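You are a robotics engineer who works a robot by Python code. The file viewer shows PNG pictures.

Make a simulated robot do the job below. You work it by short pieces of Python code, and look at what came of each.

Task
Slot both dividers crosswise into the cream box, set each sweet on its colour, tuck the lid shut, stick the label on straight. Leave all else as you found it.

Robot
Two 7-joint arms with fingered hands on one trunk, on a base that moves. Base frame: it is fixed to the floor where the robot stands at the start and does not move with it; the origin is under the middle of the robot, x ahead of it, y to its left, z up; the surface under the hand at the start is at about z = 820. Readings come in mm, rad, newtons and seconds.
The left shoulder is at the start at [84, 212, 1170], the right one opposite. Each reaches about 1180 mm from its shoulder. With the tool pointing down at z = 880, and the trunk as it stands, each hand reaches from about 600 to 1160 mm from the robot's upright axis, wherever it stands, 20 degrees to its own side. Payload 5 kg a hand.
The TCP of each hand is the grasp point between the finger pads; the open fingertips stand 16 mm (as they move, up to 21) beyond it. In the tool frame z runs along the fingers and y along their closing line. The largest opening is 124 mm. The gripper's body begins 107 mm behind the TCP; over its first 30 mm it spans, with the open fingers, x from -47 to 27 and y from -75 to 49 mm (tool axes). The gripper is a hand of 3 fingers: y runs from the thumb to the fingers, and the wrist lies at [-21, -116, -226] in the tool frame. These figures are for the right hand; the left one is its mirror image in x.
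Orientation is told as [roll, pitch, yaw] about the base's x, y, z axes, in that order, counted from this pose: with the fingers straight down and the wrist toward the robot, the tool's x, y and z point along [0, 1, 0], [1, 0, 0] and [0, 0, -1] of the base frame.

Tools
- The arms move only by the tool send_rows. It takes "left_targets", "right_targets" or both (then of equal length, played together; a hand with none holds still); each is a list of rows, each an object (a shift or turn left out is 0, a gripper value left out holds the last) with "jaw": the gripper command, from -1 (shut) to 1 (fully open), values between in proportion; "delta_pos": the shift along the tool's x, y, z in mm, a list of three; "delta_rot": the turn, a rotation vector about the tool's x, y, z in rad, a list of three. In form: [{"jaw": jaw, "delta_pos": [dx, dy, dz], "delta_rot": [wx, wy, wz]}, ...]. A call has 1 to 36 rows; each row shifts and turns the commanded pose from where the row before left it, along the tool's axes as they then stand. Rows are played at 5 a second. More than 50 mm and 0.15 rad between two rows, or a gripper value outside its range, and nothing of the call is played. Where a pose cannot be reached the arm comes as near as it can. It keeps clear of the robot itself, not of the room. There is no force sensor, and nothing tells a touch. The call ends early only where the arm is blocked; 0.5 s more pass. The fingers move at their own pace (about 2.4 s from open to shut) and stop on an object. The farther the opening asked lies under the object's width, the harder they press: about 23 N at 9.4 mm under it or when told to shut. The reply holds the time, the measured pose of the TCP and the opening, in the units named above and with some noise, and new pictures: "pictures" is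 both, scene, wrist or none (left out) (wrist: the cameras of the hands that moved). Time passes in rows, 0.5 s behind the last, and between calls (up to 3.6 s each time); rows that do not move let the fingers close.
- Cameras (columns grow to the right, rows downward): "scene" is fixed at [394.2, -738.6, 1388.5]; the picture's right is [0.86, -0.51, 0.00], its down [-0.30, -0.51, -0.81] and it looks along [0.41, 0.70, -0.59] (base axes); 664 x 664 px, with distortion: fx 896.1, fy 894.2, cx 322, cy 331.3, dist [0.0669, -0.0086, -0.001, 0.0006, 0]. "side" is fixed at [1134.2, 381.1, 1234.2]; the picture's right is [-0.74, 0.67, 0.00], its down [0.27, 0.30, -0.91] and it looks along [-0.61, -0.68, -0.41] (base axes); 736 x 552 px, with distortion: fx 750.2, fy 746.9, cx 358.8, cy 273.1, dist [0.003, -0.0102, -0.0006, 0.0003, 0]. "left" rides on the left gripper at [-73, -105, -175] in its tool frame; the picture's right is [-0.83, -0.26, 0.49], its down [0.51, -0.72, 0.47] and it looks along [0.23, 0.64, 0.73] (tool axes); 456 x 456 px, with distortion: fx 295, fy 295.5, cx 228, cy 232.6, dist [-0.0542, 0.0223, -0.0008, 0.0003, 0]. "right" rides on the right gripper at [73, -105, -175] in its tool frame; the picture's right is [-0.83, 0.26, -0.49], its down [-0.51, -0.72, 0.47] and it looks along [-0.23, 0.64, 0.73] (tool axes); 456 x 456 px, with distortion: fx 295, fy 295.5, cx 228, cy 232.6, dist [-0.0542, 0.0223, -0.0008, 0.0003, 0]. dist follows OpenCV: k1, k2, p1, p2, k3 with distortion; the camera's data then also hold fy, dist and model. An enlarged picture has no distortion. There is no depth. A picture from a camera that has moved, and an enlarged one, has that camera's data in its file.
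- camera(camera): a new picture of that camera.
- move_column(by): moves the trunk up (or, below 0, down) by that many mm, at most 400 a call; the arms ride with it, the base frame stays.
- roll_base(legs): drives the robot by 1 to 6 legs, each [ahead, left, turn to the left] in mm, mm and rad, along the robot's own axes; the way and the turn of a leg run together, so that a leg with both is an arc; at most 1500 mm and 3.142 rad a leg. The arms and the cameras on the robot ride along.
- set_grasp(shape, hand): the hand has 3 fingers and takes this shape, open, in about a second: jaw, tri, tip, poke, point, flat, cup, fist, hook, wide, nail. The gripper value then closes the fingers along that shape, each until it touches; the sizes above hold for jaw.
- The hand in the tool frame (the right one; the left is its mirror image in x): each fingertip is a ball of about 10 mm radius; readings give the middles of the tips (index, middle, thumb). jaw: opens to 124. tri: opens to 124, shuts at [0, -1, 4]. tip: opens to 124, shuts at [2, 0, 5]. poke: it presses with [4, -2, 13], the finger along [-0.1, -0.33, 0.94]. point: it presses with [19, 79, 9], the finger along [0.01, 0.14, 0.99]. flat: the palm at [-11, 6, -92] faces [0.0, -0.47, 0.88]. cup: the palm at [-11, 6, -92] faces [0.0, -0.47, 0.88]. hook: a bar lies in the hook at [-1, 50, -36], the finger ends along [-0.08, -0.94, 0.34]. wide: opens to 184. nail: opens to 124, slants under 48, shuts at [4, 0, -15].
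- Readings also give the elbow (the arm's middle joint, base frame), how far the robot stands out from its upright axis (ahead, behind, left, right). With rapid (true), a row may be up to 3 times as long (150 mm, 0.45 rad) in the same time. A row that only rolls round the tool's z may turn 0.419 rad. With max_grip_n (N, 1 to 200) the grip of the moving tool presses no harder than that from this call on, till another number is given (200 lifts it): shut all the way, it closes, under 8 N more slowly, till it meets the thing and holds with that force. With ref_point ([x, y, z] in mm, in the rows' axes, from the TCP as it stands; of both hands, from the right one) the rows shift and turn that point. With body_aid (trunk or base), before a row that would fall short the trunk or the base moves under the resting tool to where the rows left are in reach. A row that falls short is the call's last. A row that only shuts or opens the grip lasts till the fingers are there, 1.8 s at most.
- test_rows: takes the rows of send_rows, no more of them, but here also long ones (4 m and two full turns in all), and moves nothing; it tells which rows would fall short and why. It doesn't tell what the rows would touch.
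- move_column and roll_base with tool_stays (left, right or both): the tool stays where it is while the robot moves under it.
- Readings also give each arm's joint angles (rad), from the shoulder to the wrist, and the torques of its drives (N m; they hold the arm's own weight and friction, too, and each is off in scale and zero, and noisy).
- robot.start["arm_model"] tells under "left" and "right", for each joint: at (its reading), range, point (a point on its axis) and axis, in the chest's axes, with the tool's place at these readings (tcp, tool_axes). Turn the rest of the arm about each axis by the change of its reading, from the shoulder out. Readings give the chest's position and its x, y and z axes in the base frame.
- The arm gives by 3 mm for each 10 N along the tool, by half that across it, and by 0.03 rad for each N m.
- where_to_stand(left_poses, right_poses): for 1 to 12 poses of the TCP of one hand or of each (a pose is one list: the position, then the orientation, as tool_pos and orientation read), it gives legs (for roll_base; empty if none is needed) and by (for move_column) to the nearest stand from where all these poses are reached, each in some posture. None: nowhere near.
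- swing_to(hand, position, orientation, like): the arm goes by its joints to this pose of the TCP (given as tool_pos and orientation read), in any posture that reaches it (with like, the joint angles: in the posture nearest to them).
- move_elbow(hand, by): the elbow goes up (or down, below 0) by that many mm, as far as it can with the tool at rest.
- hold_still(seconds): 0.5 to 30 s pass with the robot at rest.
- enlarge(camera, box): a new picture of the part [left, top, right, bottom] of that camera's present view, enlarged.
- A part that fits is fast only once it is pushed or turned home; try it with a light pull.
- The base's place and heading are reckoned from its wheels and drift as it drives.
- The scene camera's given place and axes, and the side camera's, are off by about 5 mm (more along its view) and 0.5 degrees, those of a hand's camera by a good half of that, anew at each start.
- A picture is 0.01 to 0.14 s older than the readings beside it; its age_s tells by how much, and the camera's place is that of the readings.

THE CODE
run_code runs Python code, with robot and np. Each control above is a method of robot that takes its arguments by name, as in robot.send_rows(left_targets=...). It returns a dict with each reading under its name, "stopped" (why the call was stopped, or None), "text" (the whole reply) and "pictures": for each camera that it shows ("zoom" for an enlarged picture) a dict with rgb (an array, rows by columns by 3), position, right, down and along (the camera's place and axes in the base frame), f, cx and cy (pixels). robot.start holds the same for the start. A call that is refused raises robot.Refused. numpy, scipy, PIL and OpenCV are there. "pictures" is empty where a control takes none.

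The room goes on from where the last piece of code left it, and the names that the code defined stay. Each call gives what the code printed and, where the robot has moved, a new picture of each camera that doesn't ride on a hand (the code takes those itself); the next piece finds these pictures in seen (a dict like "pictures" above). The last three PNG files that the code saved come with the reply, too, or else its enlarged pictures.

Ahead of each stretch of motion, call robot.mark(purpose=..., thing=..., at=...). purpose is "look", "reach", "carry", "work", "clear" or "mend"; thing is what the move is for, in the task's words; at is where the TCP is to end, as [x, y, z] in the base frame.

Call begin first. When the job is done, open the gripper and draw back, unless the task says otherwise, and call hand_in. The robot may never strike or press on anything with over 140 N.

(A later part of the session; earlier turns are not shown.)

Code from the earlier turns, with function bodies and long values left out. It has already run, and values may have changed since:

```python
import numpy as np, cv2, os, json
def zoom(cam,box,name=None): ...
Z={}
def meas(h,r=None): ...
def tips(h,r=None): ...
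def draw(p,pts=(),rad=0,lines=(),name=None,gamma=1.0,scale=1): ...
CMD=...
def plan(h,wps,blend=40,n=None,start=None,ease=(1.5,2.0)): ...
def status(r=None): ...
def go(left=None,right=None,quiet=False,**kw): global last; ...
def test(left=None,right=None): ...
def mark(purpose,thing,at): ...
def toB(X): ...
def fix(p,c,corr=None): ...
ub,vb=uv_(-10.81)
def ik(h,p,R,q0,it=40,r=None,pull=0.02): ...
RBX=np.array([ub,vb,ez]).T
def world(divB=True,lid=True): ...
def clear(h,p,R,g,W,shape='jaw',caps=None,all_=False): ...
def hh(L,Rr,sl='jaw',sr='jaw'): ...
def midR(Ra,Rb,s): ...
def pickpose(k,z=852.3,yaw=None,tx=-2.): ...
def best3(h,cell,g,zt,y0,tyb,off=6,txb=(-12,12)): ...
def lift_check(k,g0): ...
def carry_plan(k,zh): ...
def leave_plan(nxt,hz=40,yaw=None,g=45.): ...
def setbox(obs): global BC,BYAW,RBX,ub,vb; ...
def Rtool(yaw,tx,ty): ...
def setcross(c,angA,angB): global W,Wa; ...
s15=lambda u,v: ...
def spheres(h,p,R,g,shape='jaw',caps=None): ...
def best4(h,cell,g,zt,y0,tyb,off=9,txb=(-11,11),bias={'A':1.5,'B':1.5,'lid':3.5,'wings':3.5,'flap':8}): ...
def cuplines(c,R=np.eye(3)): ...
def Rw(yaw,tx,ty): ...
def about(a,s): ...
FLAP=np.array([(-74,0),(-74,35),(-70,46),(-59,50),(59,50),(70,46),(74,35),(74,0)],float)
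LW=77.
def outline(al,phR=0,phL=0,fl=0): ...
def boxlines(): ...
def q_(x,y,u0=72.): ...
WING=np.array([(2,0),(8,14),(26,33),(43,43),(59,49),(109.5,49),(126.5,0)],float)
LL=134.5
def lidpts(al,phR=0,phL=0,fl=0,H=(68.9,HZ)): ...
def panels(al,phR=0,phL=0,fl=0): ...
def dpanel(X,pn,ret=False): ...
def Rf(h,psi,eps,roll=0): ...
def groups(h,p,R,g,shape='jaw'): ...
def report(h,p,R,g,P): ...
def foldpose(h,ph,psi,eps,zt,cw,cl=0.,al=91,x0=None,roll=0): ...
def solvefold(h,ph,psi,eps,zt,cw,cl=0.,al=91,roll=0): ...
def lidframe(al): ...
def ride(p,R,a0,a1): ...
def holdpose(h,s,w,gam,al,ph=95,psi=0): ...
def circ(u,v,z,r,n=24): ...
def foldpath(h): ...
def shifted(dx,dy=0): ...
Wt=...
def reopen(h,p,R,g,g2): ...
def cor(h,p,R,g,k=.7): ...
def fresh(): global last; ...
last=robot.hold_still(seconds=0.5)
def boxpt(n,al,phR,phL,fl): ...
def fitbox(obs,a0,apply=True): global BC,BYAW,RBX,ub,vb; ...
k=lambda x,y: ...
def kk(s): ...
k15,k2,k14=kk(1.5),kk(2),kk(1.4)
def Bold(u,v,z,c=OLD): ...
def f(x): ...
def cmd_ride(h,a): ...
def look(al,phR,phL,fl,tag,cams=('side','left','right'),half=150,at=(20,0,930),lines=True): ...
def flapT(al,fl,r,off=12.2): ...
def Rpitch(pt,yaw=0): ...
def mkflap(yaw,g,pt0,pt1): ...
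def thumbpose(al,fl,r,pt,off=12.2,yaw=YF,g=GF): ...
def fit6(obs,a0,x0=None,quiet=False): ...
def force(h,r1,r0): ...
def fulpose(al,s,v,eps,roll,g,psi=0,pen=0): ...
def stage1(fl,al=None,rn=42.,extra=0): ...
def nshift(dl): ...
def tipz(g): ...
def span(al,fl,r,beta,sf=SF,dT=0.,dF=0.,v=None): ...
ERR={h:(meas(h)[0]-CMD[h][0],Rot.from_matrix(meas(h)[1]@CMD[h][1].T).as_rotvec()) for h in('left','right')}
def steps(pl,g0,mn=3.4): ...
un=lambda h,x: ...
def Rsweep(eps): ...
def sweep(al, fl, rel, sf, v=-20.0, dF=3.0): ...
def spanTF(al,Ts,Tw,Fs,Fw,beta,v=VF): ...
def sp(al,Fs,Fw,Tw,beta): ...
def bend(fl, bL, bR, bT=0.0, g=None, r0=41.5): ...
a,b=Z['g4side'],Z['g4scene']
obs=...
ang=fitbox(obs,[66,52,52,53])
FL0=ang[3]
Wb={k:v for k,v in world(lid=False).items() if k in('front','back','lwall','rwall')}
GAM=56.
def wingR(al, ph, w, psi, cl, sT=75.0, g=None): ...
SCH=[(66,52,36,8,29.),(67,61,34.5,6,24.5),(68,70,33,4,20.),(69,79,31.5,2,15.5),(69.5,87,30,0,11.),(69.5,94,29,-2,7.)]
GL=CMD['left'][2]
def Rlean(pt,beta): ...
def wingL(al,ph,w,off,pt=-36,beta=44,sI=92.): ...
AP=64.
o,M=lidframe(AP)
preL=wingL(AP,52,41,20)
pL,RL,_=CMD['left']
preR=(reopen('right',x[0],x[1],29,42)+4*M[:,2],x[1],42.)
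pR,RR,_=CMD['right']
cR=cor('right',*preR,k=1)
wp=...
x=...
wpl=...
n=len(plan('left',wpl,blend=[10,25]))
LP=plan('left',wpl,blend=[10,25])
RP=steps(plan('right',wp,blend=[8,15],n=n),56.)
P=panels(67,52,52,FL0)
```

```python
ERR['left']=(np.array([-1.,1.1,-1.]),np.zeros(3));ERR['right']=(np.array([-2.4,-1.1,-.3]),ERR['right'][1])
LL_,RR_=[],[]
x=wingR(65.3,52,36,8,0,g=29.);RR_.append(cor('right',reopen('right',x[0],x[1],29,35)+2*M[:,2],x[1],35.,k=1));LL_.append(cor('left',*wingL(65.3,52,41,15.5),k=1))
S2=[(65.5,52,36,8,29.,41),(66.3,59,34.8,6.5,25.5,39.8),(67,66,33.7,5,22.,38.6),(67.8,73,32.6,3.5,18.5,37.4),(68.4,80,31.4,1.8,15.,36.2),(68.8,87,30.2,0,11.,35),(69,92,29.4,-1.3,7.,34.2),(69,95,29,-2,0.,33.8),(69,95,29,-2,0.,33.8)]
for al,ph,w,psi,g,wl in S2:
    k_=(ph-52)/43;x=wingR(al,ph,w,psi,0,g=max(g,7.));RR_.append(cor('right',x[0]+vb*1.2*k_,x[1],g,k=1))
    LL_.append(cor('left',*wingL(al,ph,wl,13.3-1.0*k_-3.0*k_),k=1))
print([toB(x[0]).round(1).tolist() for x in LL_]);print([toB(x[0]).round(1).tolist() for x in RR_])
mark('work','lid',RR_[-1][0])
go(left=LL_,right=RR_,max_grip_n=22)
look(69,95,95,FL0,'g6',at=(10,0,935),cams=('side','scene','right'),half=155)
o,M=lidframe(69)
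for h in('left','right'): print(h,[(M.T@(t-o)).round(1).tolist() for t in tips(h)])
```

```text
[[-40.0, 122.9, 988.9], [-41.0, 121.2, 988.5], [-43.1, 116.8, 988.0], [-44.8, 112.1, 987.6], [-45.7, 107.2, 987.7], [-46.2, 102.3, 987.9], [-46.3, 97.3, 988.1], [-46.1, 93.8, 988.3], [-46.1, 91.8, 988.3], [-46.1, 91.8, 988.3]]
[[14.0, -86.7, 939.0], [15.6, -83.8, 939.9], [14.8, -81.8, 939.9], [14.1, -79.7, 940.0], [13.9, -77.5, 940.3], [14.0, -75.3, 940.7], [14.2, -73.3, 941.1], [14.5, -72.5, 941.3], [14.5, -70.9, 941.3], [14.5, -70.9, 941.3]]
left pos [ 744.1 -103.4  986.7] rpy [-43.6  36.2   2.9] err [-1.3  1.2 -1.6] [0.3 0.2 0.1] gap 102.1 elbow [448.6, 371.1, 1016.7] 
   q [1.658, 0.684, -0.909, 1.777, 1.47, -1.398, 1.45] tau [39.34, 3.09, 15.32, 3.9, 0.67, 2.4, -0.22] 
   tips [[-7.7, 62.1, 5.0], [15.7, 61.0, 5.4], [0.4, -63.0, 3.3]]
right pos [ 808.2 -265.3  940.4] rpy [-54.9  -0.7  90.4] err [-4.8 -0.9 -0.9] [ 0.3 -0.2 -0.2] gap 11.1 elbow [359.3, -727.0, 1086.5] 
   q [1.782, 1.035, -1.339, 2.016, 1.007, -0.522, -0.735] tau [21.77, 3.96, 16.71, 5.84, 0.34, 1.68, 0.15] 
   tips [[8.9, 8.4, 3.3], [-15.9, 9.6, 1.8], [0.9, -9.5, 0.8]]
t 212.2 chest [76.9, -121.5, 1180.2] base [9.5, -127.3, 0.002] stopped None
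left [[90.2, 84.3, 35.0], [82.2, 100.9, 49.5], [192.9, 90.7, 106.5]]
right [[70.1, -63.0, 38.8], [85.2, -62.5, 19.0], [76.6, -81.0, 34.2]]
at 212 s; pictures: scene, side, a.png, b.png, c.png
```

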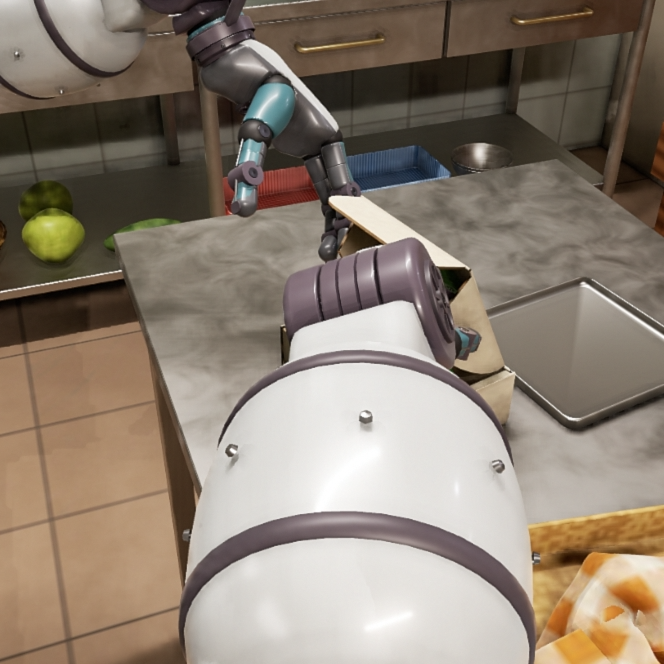

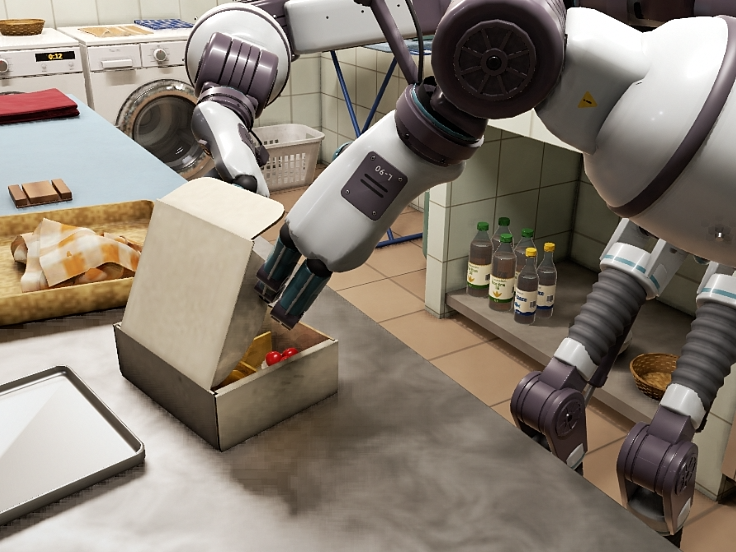

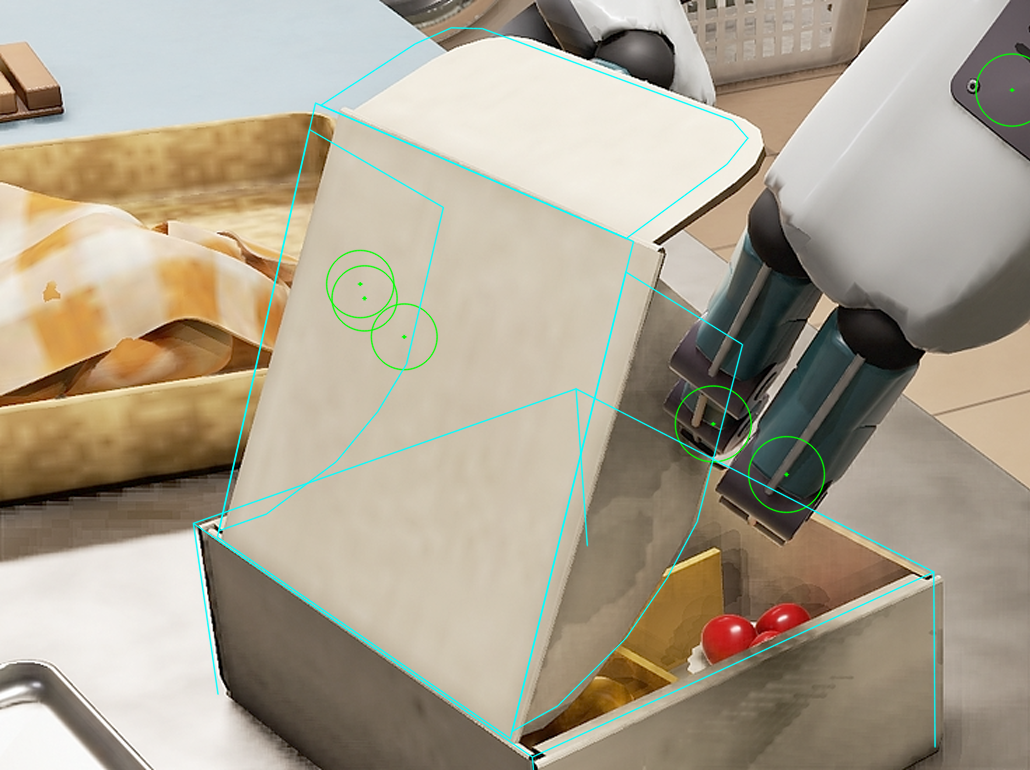

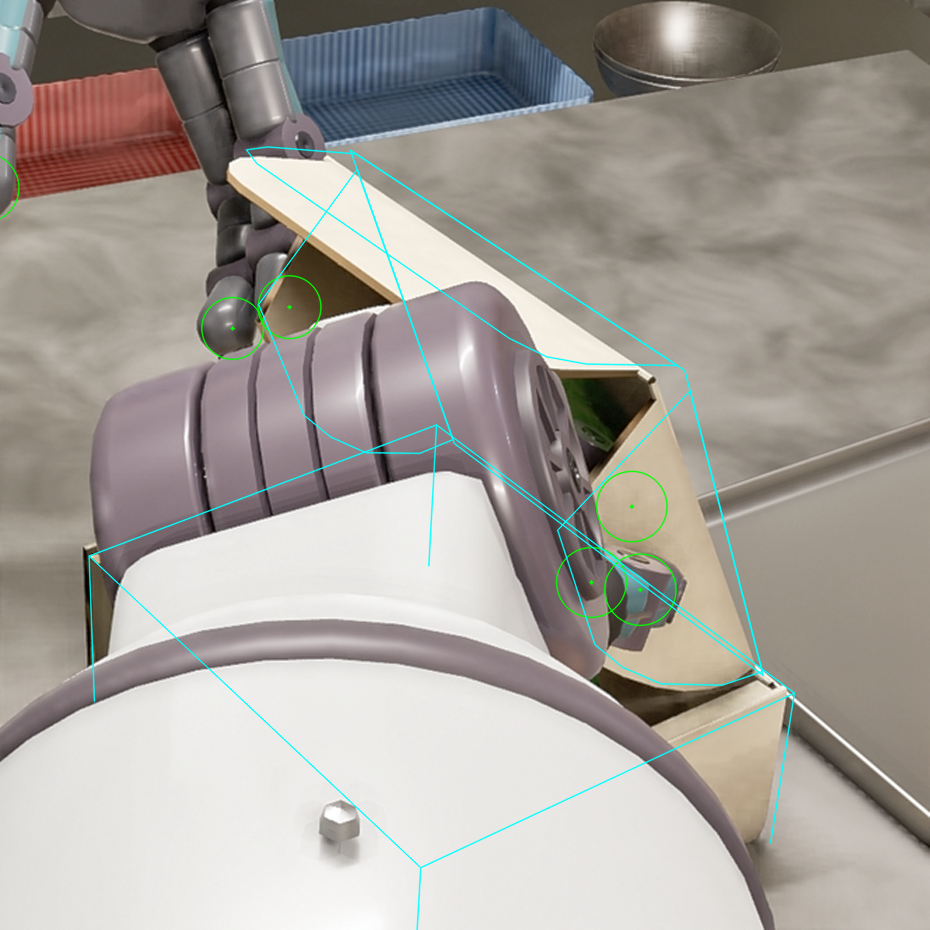

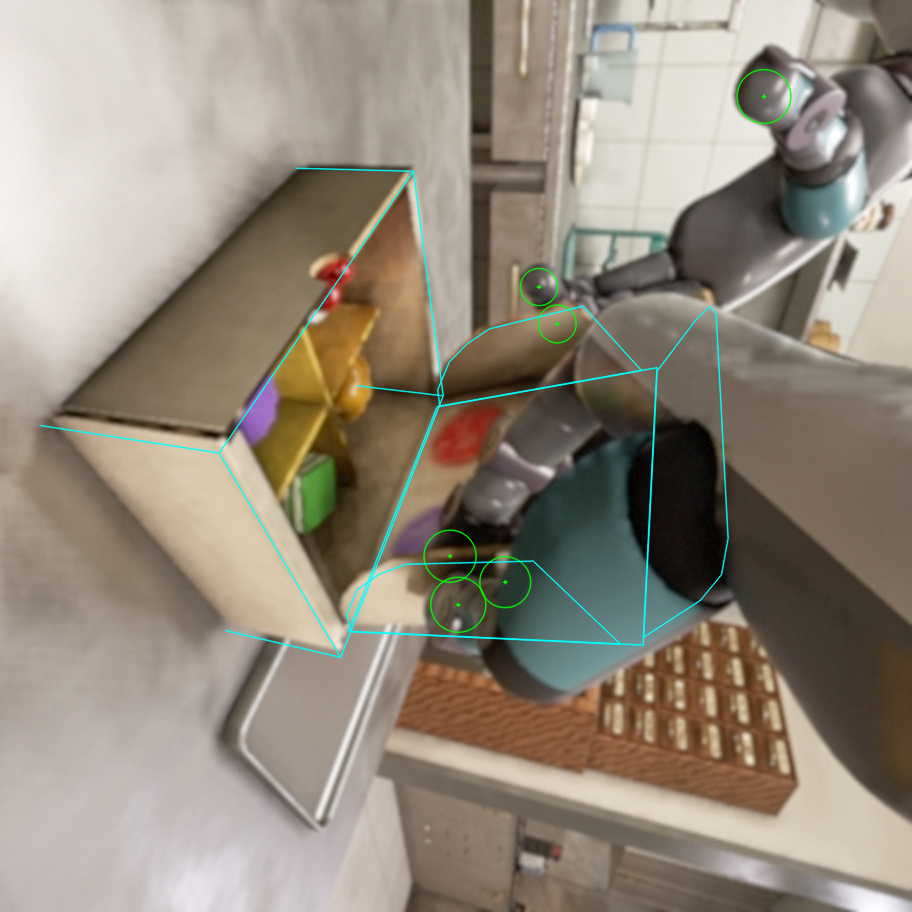

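```python
Z['g7']=fix(zoom('right',[150,130,310,290]),'right');draw(Z['g7'],name='a.png',gamma=.65,scale=2)
Z['g8']=fix(zoom('right',[130,230,260,360]),'right');draw(Z['g8'],name='b.png',gamma=.7,scale=2)
a,b,e=Z['g6side'],Z['g6scene'],Z['g6right']
obs=[('BR',a,k14(199,524)),('BRb',a,k14(228,694)),('FL',a,k14(944,579)),('FLb',a,k14(940,749)),('CL',a,k14(661,251)),('CR',a,k14(343,110)),
 ('BR',b,k14(785,689)),('BRb',b,k14(761,838)),('WL1',b,k14(259,316)),('CR',b,k14(650,378)),('CL',b,k14(329,158)),('FL',b,k14(84,547)),('TL1',b,k14(230,176)),('FR',e,k2(225,440)),('FRb',e,k2(54,415)),('FL',e,k2(413,167)),('BR',e,k2(343,653)),('WL2',e,k2(486,327)),('WR2',e,k2(402,559))]
ang=fitbox(obs,[66,95,98,49])
draw(Z['g7'],lines=outline(*ang)+boxlines(),name='c.png',gamma=.65,scale=2)
o,M=lidframe(ang[0])
for h in('left','right'): print(h,[(M.T@(t-o)).round(1).tolist() for t in tips(h)])
```

```text
box [ 795.1 -190.5] yaw 2.04 al,phR,phL,fl [ 66.3  90.9 100.7  49.1] res mm [('BR', [0.5, 0.5]), ('BRb', [-1.0, 0.6]), ('FL', [-0.6, -0.4]), ('FLb', [0.9, 1.0]), ('CL', [-0.5, -0.7]), ('CR', [-0.3, -0.5]), ('BR', [-0.1, -0.3]), ('BRb', [0.1, -0.2]), ('WL1', [-2.1, 0.7]), ('CR', [1.6, 0.1]), ('CL', [-0.0, -0.5]), ('FL', [-0.3, 0.4]), ('TL1', [0.4, 0.1]), ('FR', [0.1, -0.3]), ('FRb', [-1.4, -0.6]), ('FL', [1.3, 0.5]), ('BR', [-0.3, -1.6]), ('WL2', [-1.4, 0.5]), ('WR2', [-2.1, -0.4])]
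left [[91.9, 80.5, 31.3], [84.7, 97.0, 46.2], [197.9, 86.1, 98.0]]
right [[71.5, -66.7, 34.9], [85.7, -66.1, 14.4], [77.8, -84.7, 29.9]]
at 212 s; pictures: a.png, b.png, c.png
```

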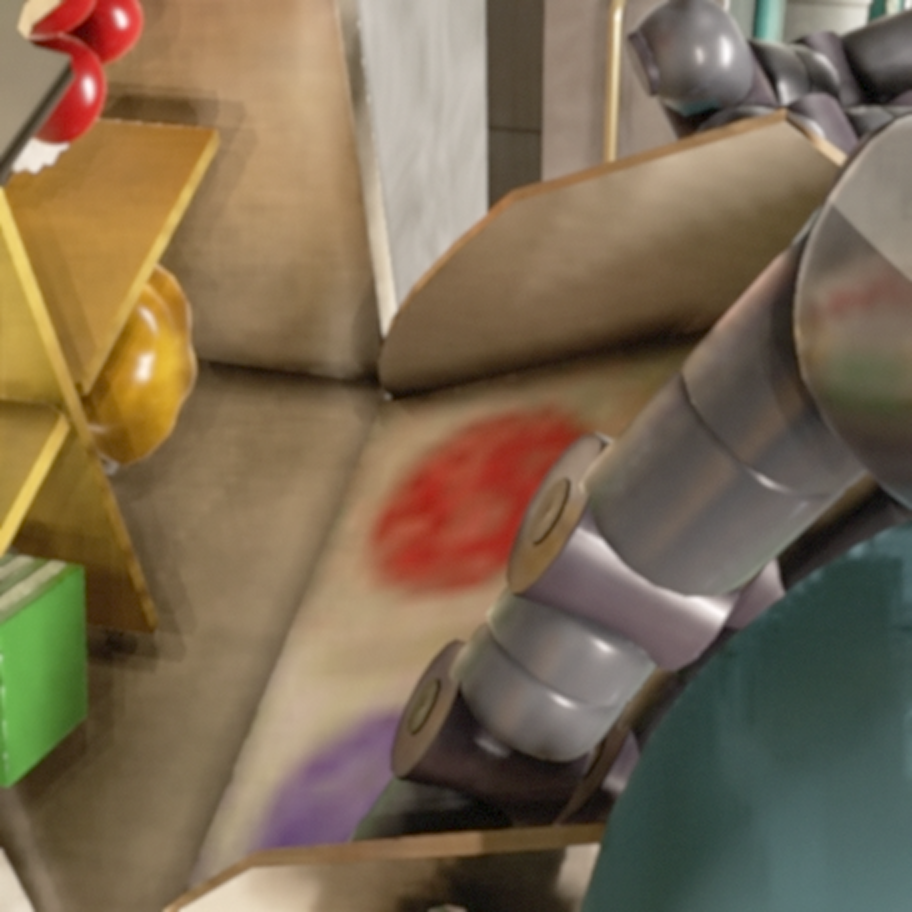

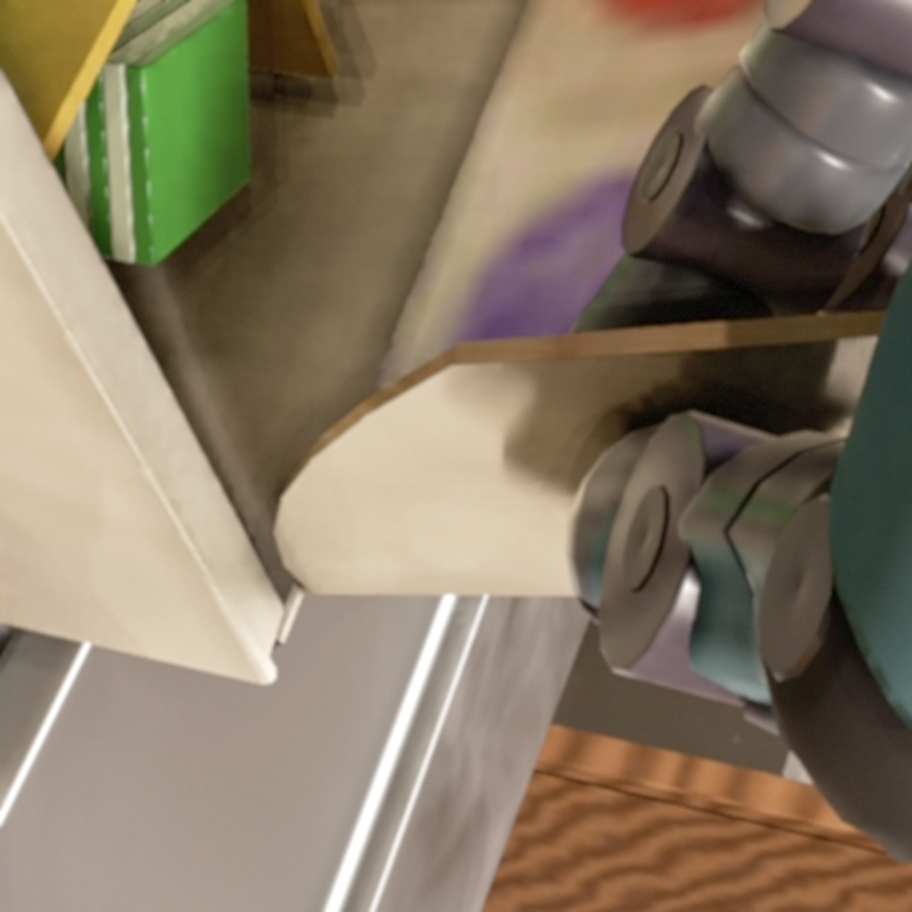

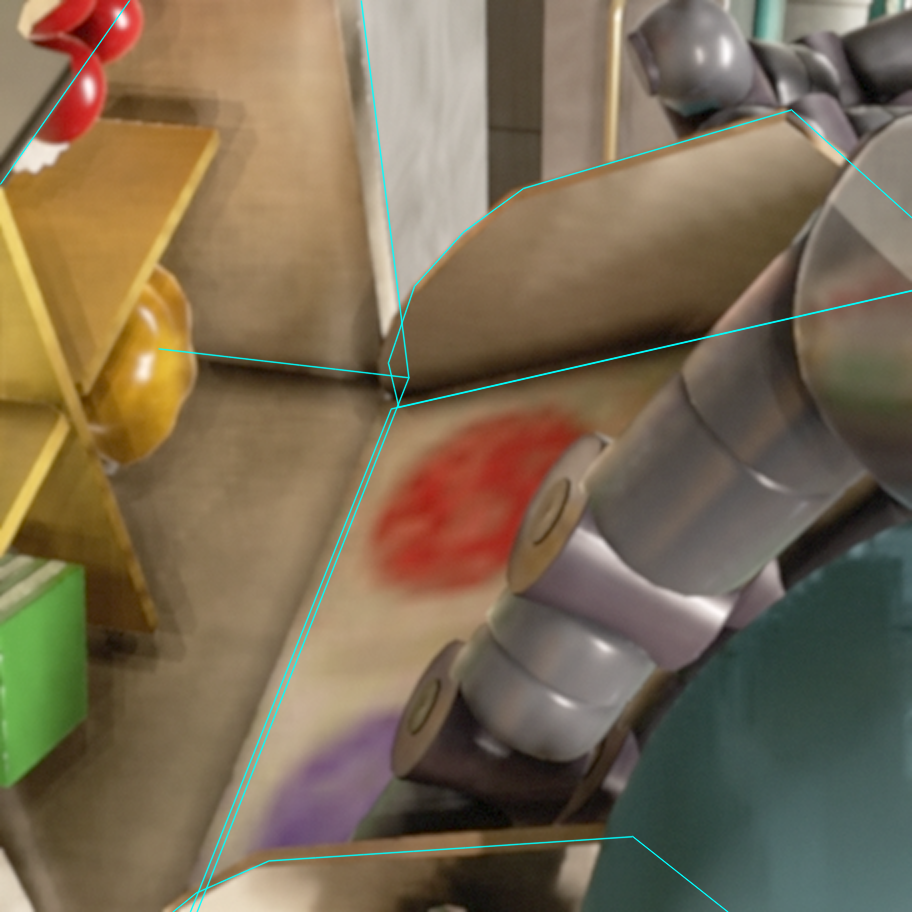

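```python
A0=ang[0];FL0=ang[3]
H0={h:(CMD[h][0].copy(),CMD[h][1].copy()) for h in('left','right')};M0={h:meas(h) for h in H0};iL=tips('left')[0]
AS=[65,62,58,54,50,46.5,44.3,43.5]
RR_=[cmd_ride('right',a) for a in AS]
LL_=[(H0['left'][0]+ride(iL,np.eye(3),A0,a)[0]-iL+vb*3.*(A0-a)/(A0-43.5),H0['left'][1],GL) for a in AS]
x=ride(*M0['right'],A0,43.5);print(clear('right',*x,3,{**{k:v for k,v in world(lid=False).items() if k in('front','rwall')},'table':Wt['table']},'jaw',all_=True),'eps',np.degrees(np.arcsin(-x[1][2,2])).round(1))
t=test(left=LL_,right=RR_)
mark('work','lid',RR_[-1][0])
go(left=LL_,right=RR_,max_grip_n=22)
look(43.5,92,97,FL0,'g9',at=(0,0,915),cams=('side','scene','right'),half=145)
```

```text
[(17.7, 'rwall', 'itip'), (21.4, 'front', 'iprox'), (34.4, 'table', 'cam')] eps 12.2
8 rows: every row is in reach
left fingertips at the last pose, as now bent (base frame): [[773.0, -109.0, 922.0], [761.0, -91.0, 908.0], [669.0, -105.0, 991.0]]
right fingertips at the last pose, as now bent (base frame): [[793.0, -258.0, 905.0], [797.0, -256.0, 929.0], [792.0, -275.0, 913.0]]
left pos [ 720.4 -100.1  956.6] rpy [-43.5  36.3   2.9] err [-2.2  2.3 -0.7] [0.4 0.3 0.1] gap 102.7 elbow [431.4, 384.2, 1001.3] 
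   q [1.604, 0.726, -0.929, 1.843, 1.449, -1.347, 1.463] tau [37.44, 5.27, 14.57, 3.44, 0.36, 2.09, -0.28] 
   tips [[-7.6, 60.7, 6.6], [15.7, 61.0, 5.4], [0.4, -63.0, 3.3]]
right pos [ 791.  -263.4  912.5] rpy [-77.9  -1.3  91.1] err [-3.   1.7 -1.3] [ 0.4 -0.3  0.1] gap 5.0 elbow [293.1, -725.1, 976.1] 
   q [1.272, 1.021, -0.997, 2.096, 0.192, -0.326, -0.476] tau [18.5, 12.52, 15.33, 10.67, -0.06, 1.31, 0.2] 
   tips [[7.7, 6.9, 4.4], [-15.8, 8.9, 3.0], [0.7, -9.3, 1.8]]
t 214.6 chest [76.8, -121.5, 1180.4] base [9.5, -127.3, 0.002] stopped None
at 215 s; pictures: scene, side, a.png, b.png, c.png
```

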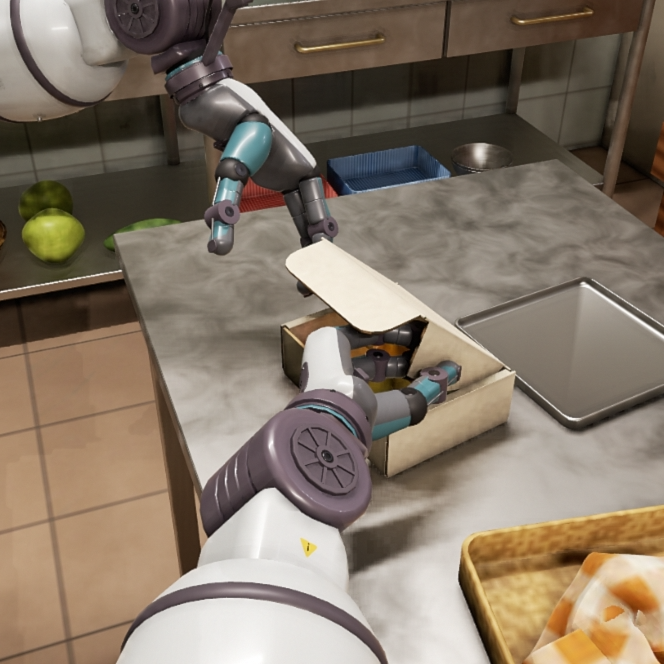

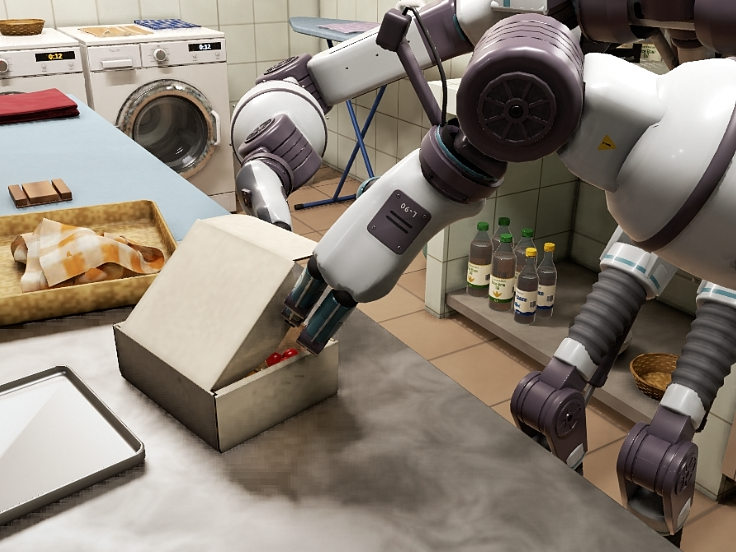

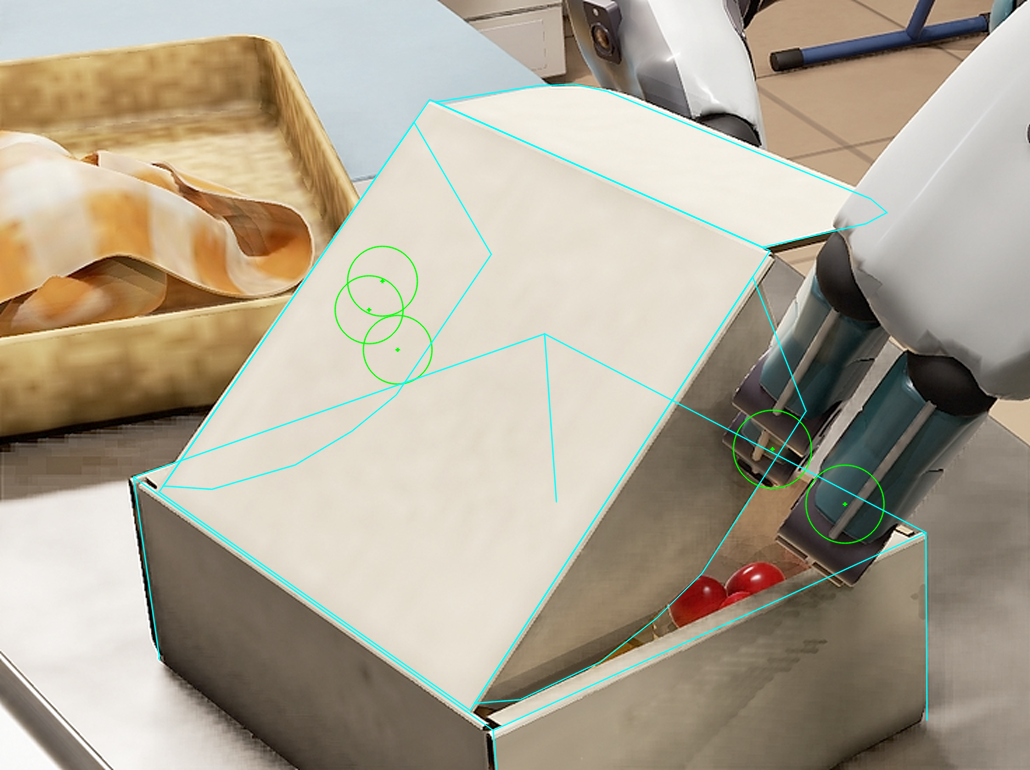

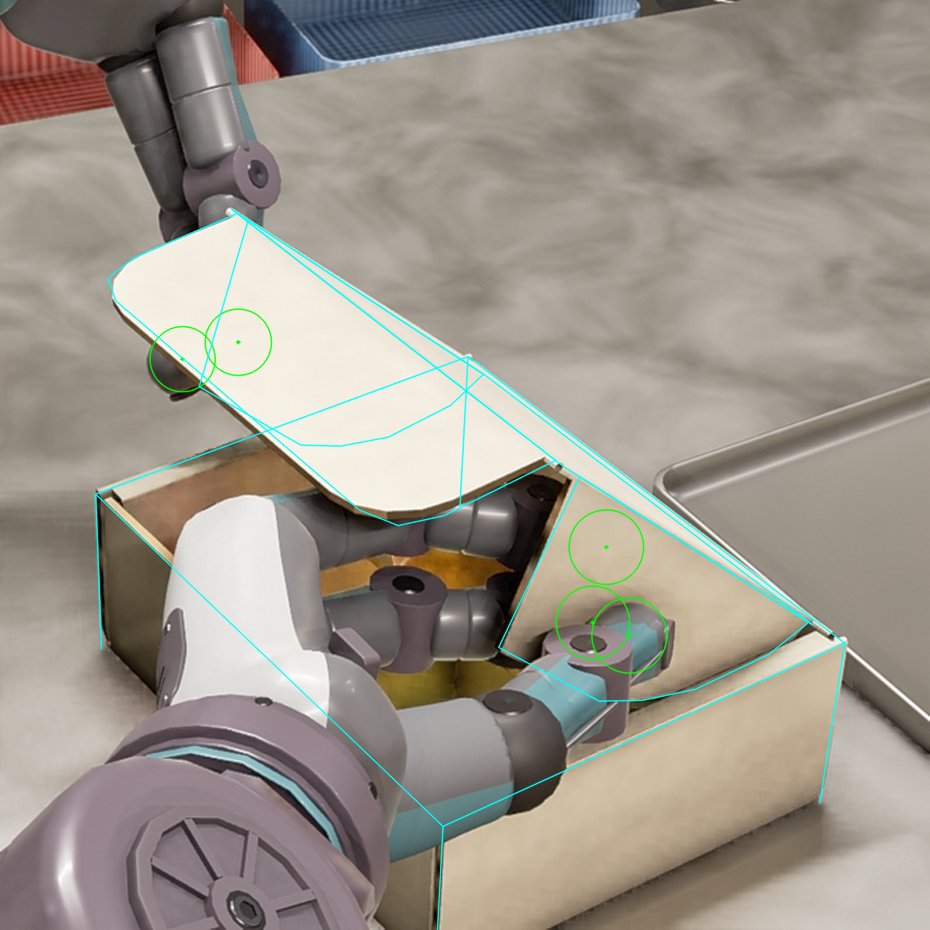

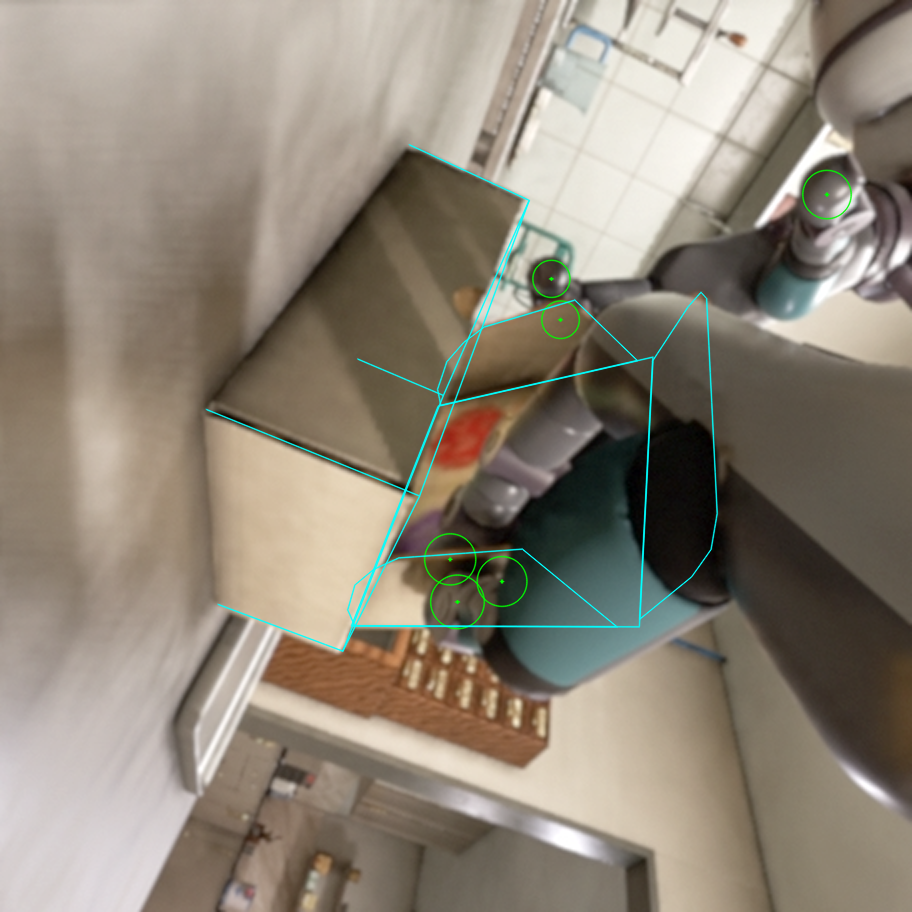

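```python
a,b,e=Z['g9side'],Z['g9scene'],Z['g9right']
obs=[('BR',a,k14(130,480)),('BRb',a,k14(160,659)),('BL',a,k14(490,730)),('FL',a,k14(927,534)),('FLb',a,k14(922,717)),('CL',a,k14(769,255)),('CR',a,k14(432,102)),
 ('BR',b,k14(846,640)),('BRb',b,k14(822,799)),('WR1',b,k14(504,650)),('CR',b,k14(554,464)),('CL',b,k14(232,212)),('FL',b,k14(96,492)),('FR',b,k14(440,826)),('TL1',b,k14(114,300)),('FR',e,k2(414,489)),('FRb',e,k2(207,406)),('FL',e,k2(529,199)),('BR',e,k2(344,650))]
ang=fitbox(obs,[43.5,92,97,49]);AL=ang[0];FL0=ang[3]
Wb={k:v for k,v in world(lid=False).items() if k in('front','back','lwall','rwall')};Wb['table']=Wt['table']
VF=-22.;BETA=26.;GT=50.;LT=np.sqrt((GT+19.5)**2+16**2+1.5**2)
def tuck(al,fl,r,offT=12.4,offF=15.):
    f=np.radians(fl);Ts=LL+r*np.cos(f)+offT*np.sin(f);Tw=r*np.sin(f)-offT*np.cos(f);Fs=Ts-np.sqrt(LT**2-(Tw+offF)**2)
    return spanTF(al,Ts,Tw,Fs,-offF,BETA,v=VF)[:2]+(GT,),Fs
ERR['left']=(np.array([-1.6,1.7,-.3]),np.zeros(3))
hv,Fs=tuck(AL,FL0,35.5,offT=15.5,offF=16.);o,M=lidframe(AL);cH=cor('left',*hv,k=1);pL,RL,_=CMD['left'];print(Fs,report('left',*hv,panels(AL,92,86,FL0)))
wp=[(pL+14*vb,RL,GL,10),(pL+M@np.array([-4,22,-62]),midR(RL,cH[1],.25),84,30),(cH[0]+M@np.array([6,12,-24]),midR(RL,cH[1],.92),GT,36),cH+(9,)]
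LP=steps(plan('left',wp,blend=[7,22,14]),GL);P=panels(AL,92,88,FL0);RH=(*meas('right'),3)
print([(lambda z:(round(z[0]),z[1]))(min((dpanel(spheres('left',*un('left',x))[0],pn).min(),k_) for k_,pn in P.items())) for x in LP]);print([round(x[2]) for x in LP],min(hh(x,RH) for x in LP))
t=test(left=LP+[tuck(35,80,31)[0],tuck(21,104,27)[0]])
```

```text
box [ 795.7 -189.8] yaw 1.89 al,phR,phL,fl [43.1 89.2 97.  48.4] res mm [('BR', [0.7, -0.7]), ('BRb', [-0.4, 0.3]), ('BL', [0.3, 0.5]), ('FL', [-0.4, 0.1]), ('FLb', [1.3, 1.3]), ('CL', [0.4, -0.4]), ('CR', [-0.2, -0.1]), ('BR', [-0.5, 0.4]), ('BRb', [-0.8, 0.6]), ('WR1', [-0.5, 0.6]), ('CR', [1.5, 0.6]), ('CL', [-0.5, -0.8]), ('FL', [-0.0, -0.2]), ('FR', [0.5, -0.6]), ('TL1', [0.1, -0.0]), ('FR', [1.5, 1.3]), ('FRb', [0.4, 0.5]), ('FL', [-0.3, 0.8]), ('BR', [-0.7, 0.0])]
106.03691320896823 ttip/flap 3.3 @[-22, 35]; mtip/lid 4.4 @[107, -22]
[(-4, 'wL'), (5, 'wL'), (10, 'wL'), (23, 'lid'), (19, 'lid'), (20, 'lid'), (24, 'lid'), (22, 'flap'), (17, 'flap'), (10, 'flap'), (5, 'flap'), (3, 'flap')]
[104, 104, 96, 86, 76, 67, 59, 50, 50, 50, 50, 50] (14.3, 'ttip', 'mprox')
14 rows: every row is in reach
left fingertips at the last pose, as now bent (base frame): [[807.0, -236.0, 941.0], [814.0, -215.0, 933.0], [697.0, -208.0, 890.0]]
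at 215 s; pictures: scene, side
```

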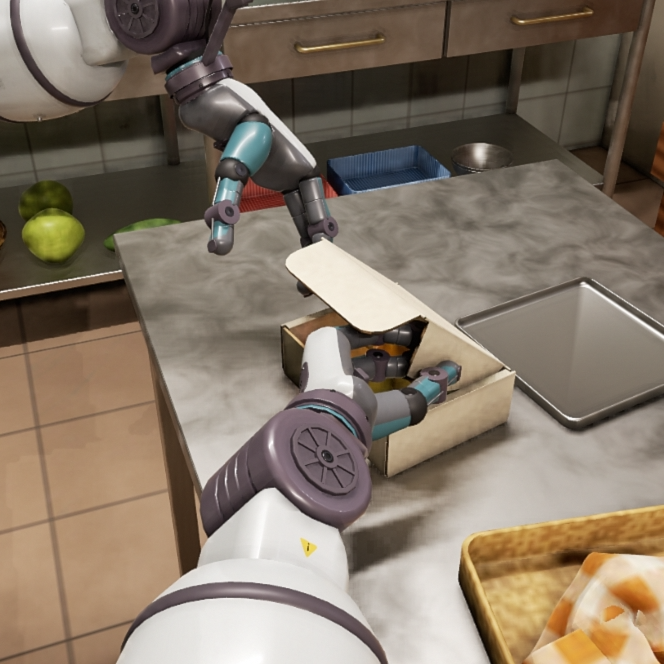

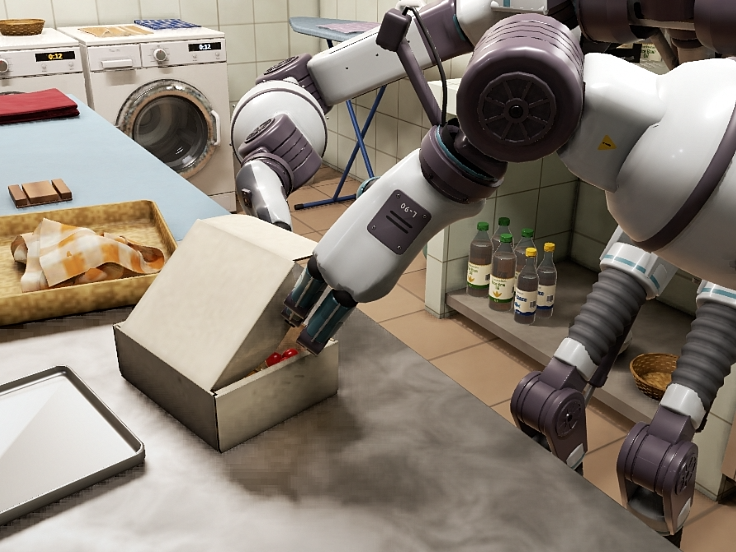

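```python
mark('reach','lid',LP[-1][0])
go(left=LP,max_grip_n=22)
look(AL,90,86,FL0,'h5',at=(0,0,925),cams=('side','scene','left'),half=150)
for h in('left','right'): print(h,[(M.T@(t-o)).round(1).tolist() for t in tips(h)])
```

```text
left pos [ 765.1 -218.7  981.1] rpy [-28.1   9.4  -9.3] err [-1.7  1.1 -0.4] [0.2 0.2 0. ] gap 49.4 elbow [505.8, 287.6, 1032.4] 
   q [1.775, 0.49, -1.082, 1.789, 1.107, -1.312, 1.199] tau [40.01, 0.35, 15.59, 2.17, -0.35, 1.65, -0.16] 
   tips [[-8.0, 35.2, 5.2], [14.7, 34.5, 5.0], [0.3, -35.9, 2.0]]
right pos [ 790.8 -263.1  912.4] rpy [-77.8  -1.3  91.2] err [-3.2  2.  -1.4] [ 0.4 -0.2  0.3] gap 4.3 elbow [294.1, -728.6, 974.9] 
   q [1.276, 1.021, -0.998, 2.098, 0.195, -0.33, -0.48] tau [19.59, 14.15, 16.26, 8.54, -0.16, 0.93, 0.1] 
   tips [[7.4, 6.8, 3.5], [-15.8, 8.9, 3.0], [0.7, -9.3, 1.8]]
t 217.4 chest [76.9, -121.6, 1180.2] base [9.6, -127.3, 0.002] stopped None
left [[114.6, -43.9, -22.4], [106.5, -23.7, -16.0], [170.9, -21.6, 15.9]]
right [[71.1, -66.2, 32.7], [83.5, -64.6, 13.0], [75.9, -82.4, 28.2]]
at 217 s; pictures: scene, side, a.png, b.png, c.png
```

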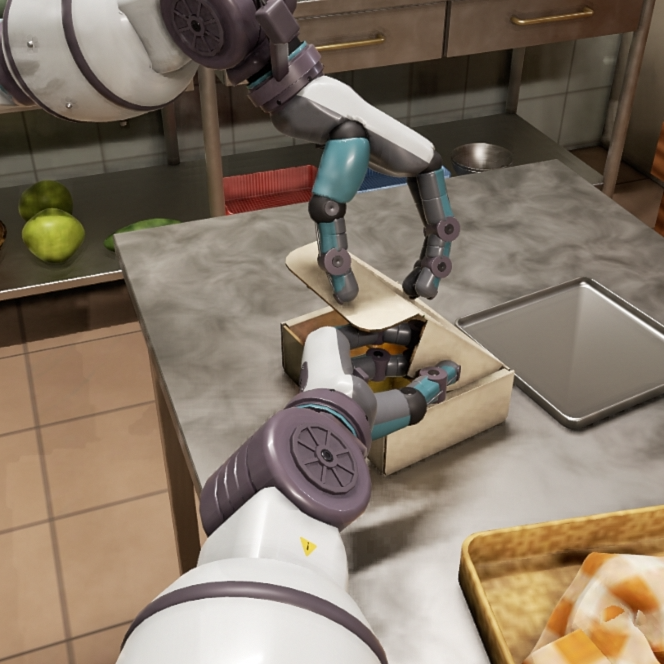

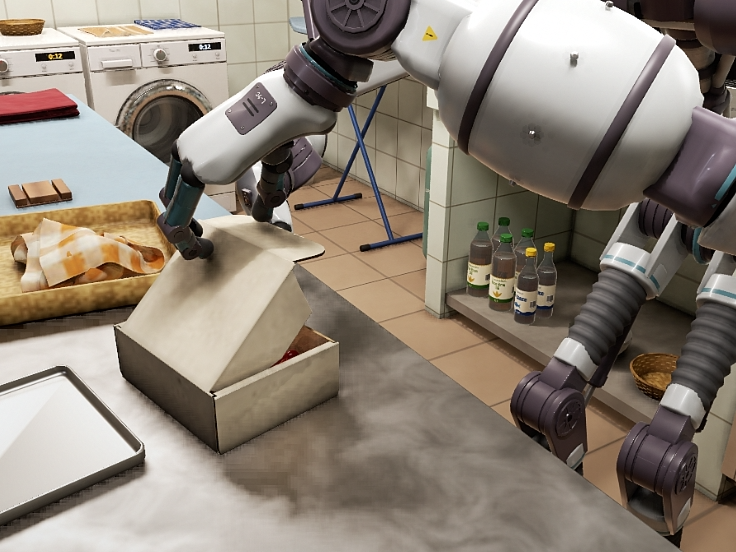

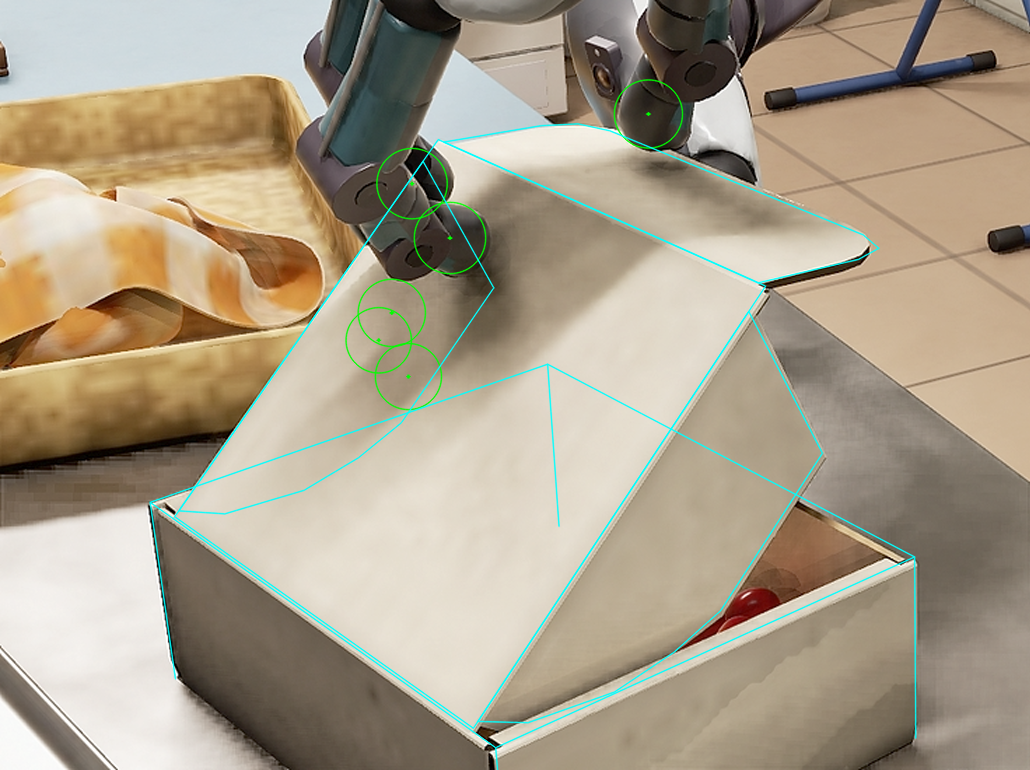

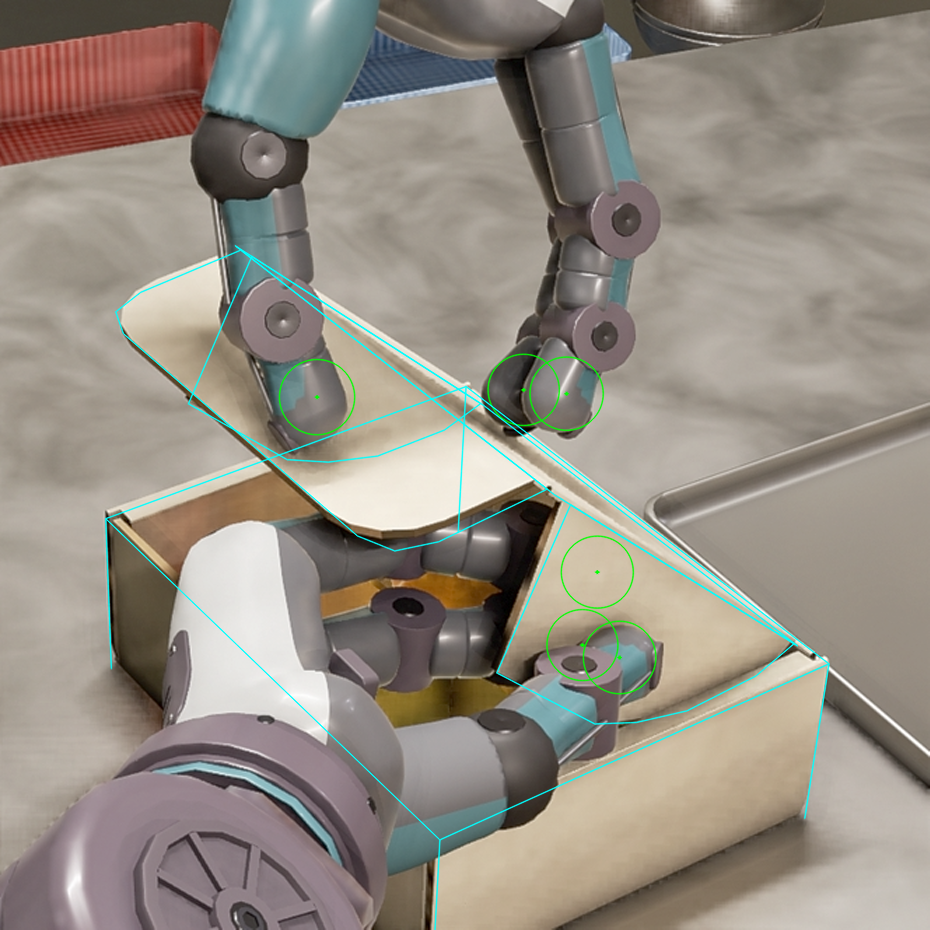

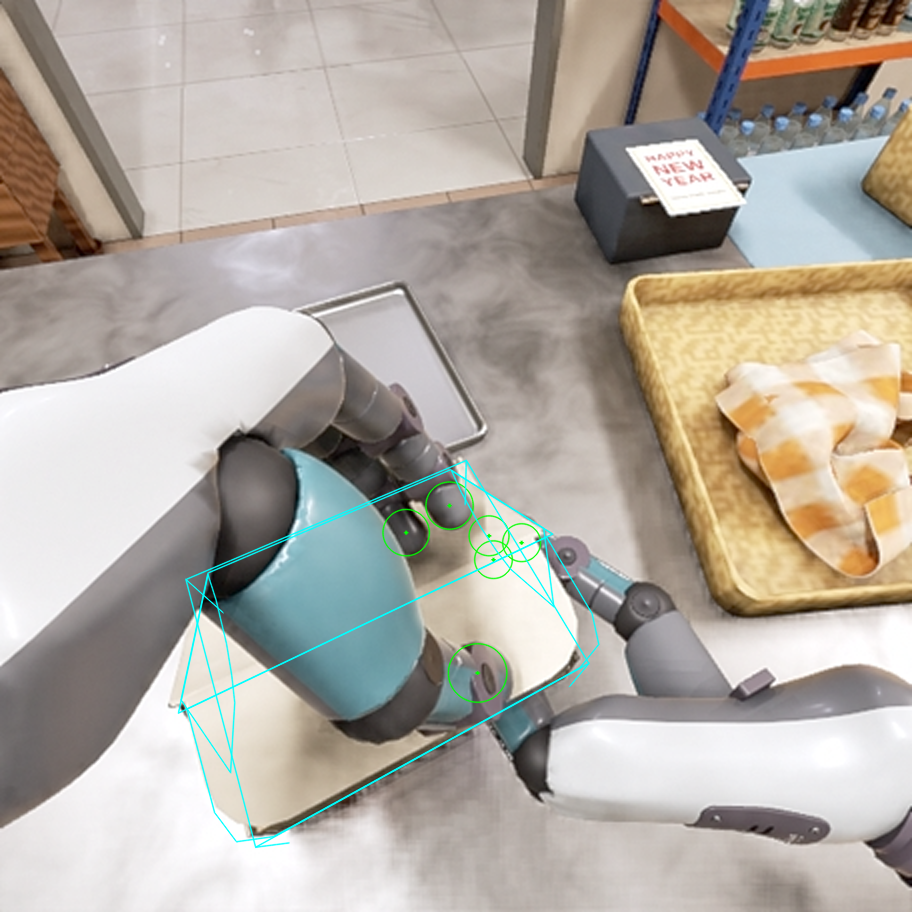

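```python
import inspect
status()
print(CMD)
```

```text
left pos [ 765.1 -218.7  981.1] rpy [-28.1   9.4  -9.3] err [-1.7  1.1 -0.4] [0.2 0.2 0. ] gap 49.4 elbow [505.8, 287.6, 1032.4] 
   q [1.775, 0.49, -1.082, 1.789, 1.107, -1.312, 1.199] tau [40.01, 0.35, 15.59, 2.17, -0.35, 1.65, -0.16] 
   tips [[-8.0, 35.2, 5.2], [14.7, 34.5, 5.0], [0.3, -35.9, 2.0]]
right pos [ 790.8 -263.1  912.4] rpy [-77.8  -1.3  91.2] err [-3.2  2.  -1.4] [ 0.4 -0.2  0.3] gap 4.3 elbow [294.1, -728.6, 974.9] 
   q [1.276, 1.021, -0.998, 2.098, 0.195, -0.33, -0.48] tau [19.59, 14.15, 16.26, 8.54, -0.16, 0.93, 0.1] 
   tips [[7.4, 6.8, 3.5], [-15.8, 8.9, 3.0], [0.7, -9.3, 1.8]]
t 217.4 chest [76.9, -121.6, 1180.2] base [9.6, -127.3, 0.002] stopped None
{'left': [array([ 766.8, -219.8,  981.5]), array([[ 0.1,  1. , -0.2],
       [ 0.9, -0.2, -0.4],
       [-0.5, -0.2, -0.9]]), 50.0], 'right': [array([ 794. , -265.1,  913.8]), array([[-0.2, -0. ,  1. ],
       [ 0. ,  1. ,  0. ],
       [-1. ,  0. , -0.2]]), 0.0]}
at 217 s; pictures: none, as the robot has not moved
```

```python
print(WING,FLAP,LL,LW,LT,GT,BETA,VF,AL,FL0,ERR,list(Wb),list(Wt))
look(AL,92,92,FL0,'n0',cams=('side','scene','left'),half=190,lines=True)
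```

```text
[[  2.    0. ]
 [  8.   14. ]
 [ 26.   33. ]
 [ 43.   43. ]
 [ 59.   49. ]
 [109.5  49. ]
 [126.5   0. ]] [[-74.   0.]
 [-74.  35.]
 [-70.  46.]
 [-59.  50.]
 [ 59.  50.]
 [ 70.  46.]
 [ 74.  35.]
 [ 74.   0.]] 134.5 77.0 71.33372274037013 50.0 26.0 -22.0 43.13864102120028 48.43539603975667 {'left': (array([-1.6,  1.7, -0.3]), array([0., 0., 0.])), 'right': (array([-2.4, -1.1, -0.3]), array([ 0., -0.,  0.]))} ['front', 'back', 'lwall', 'rwall', 'table'] ['table', 'basket']
at 217 s; pictures: a.png, b.png, c.png
```

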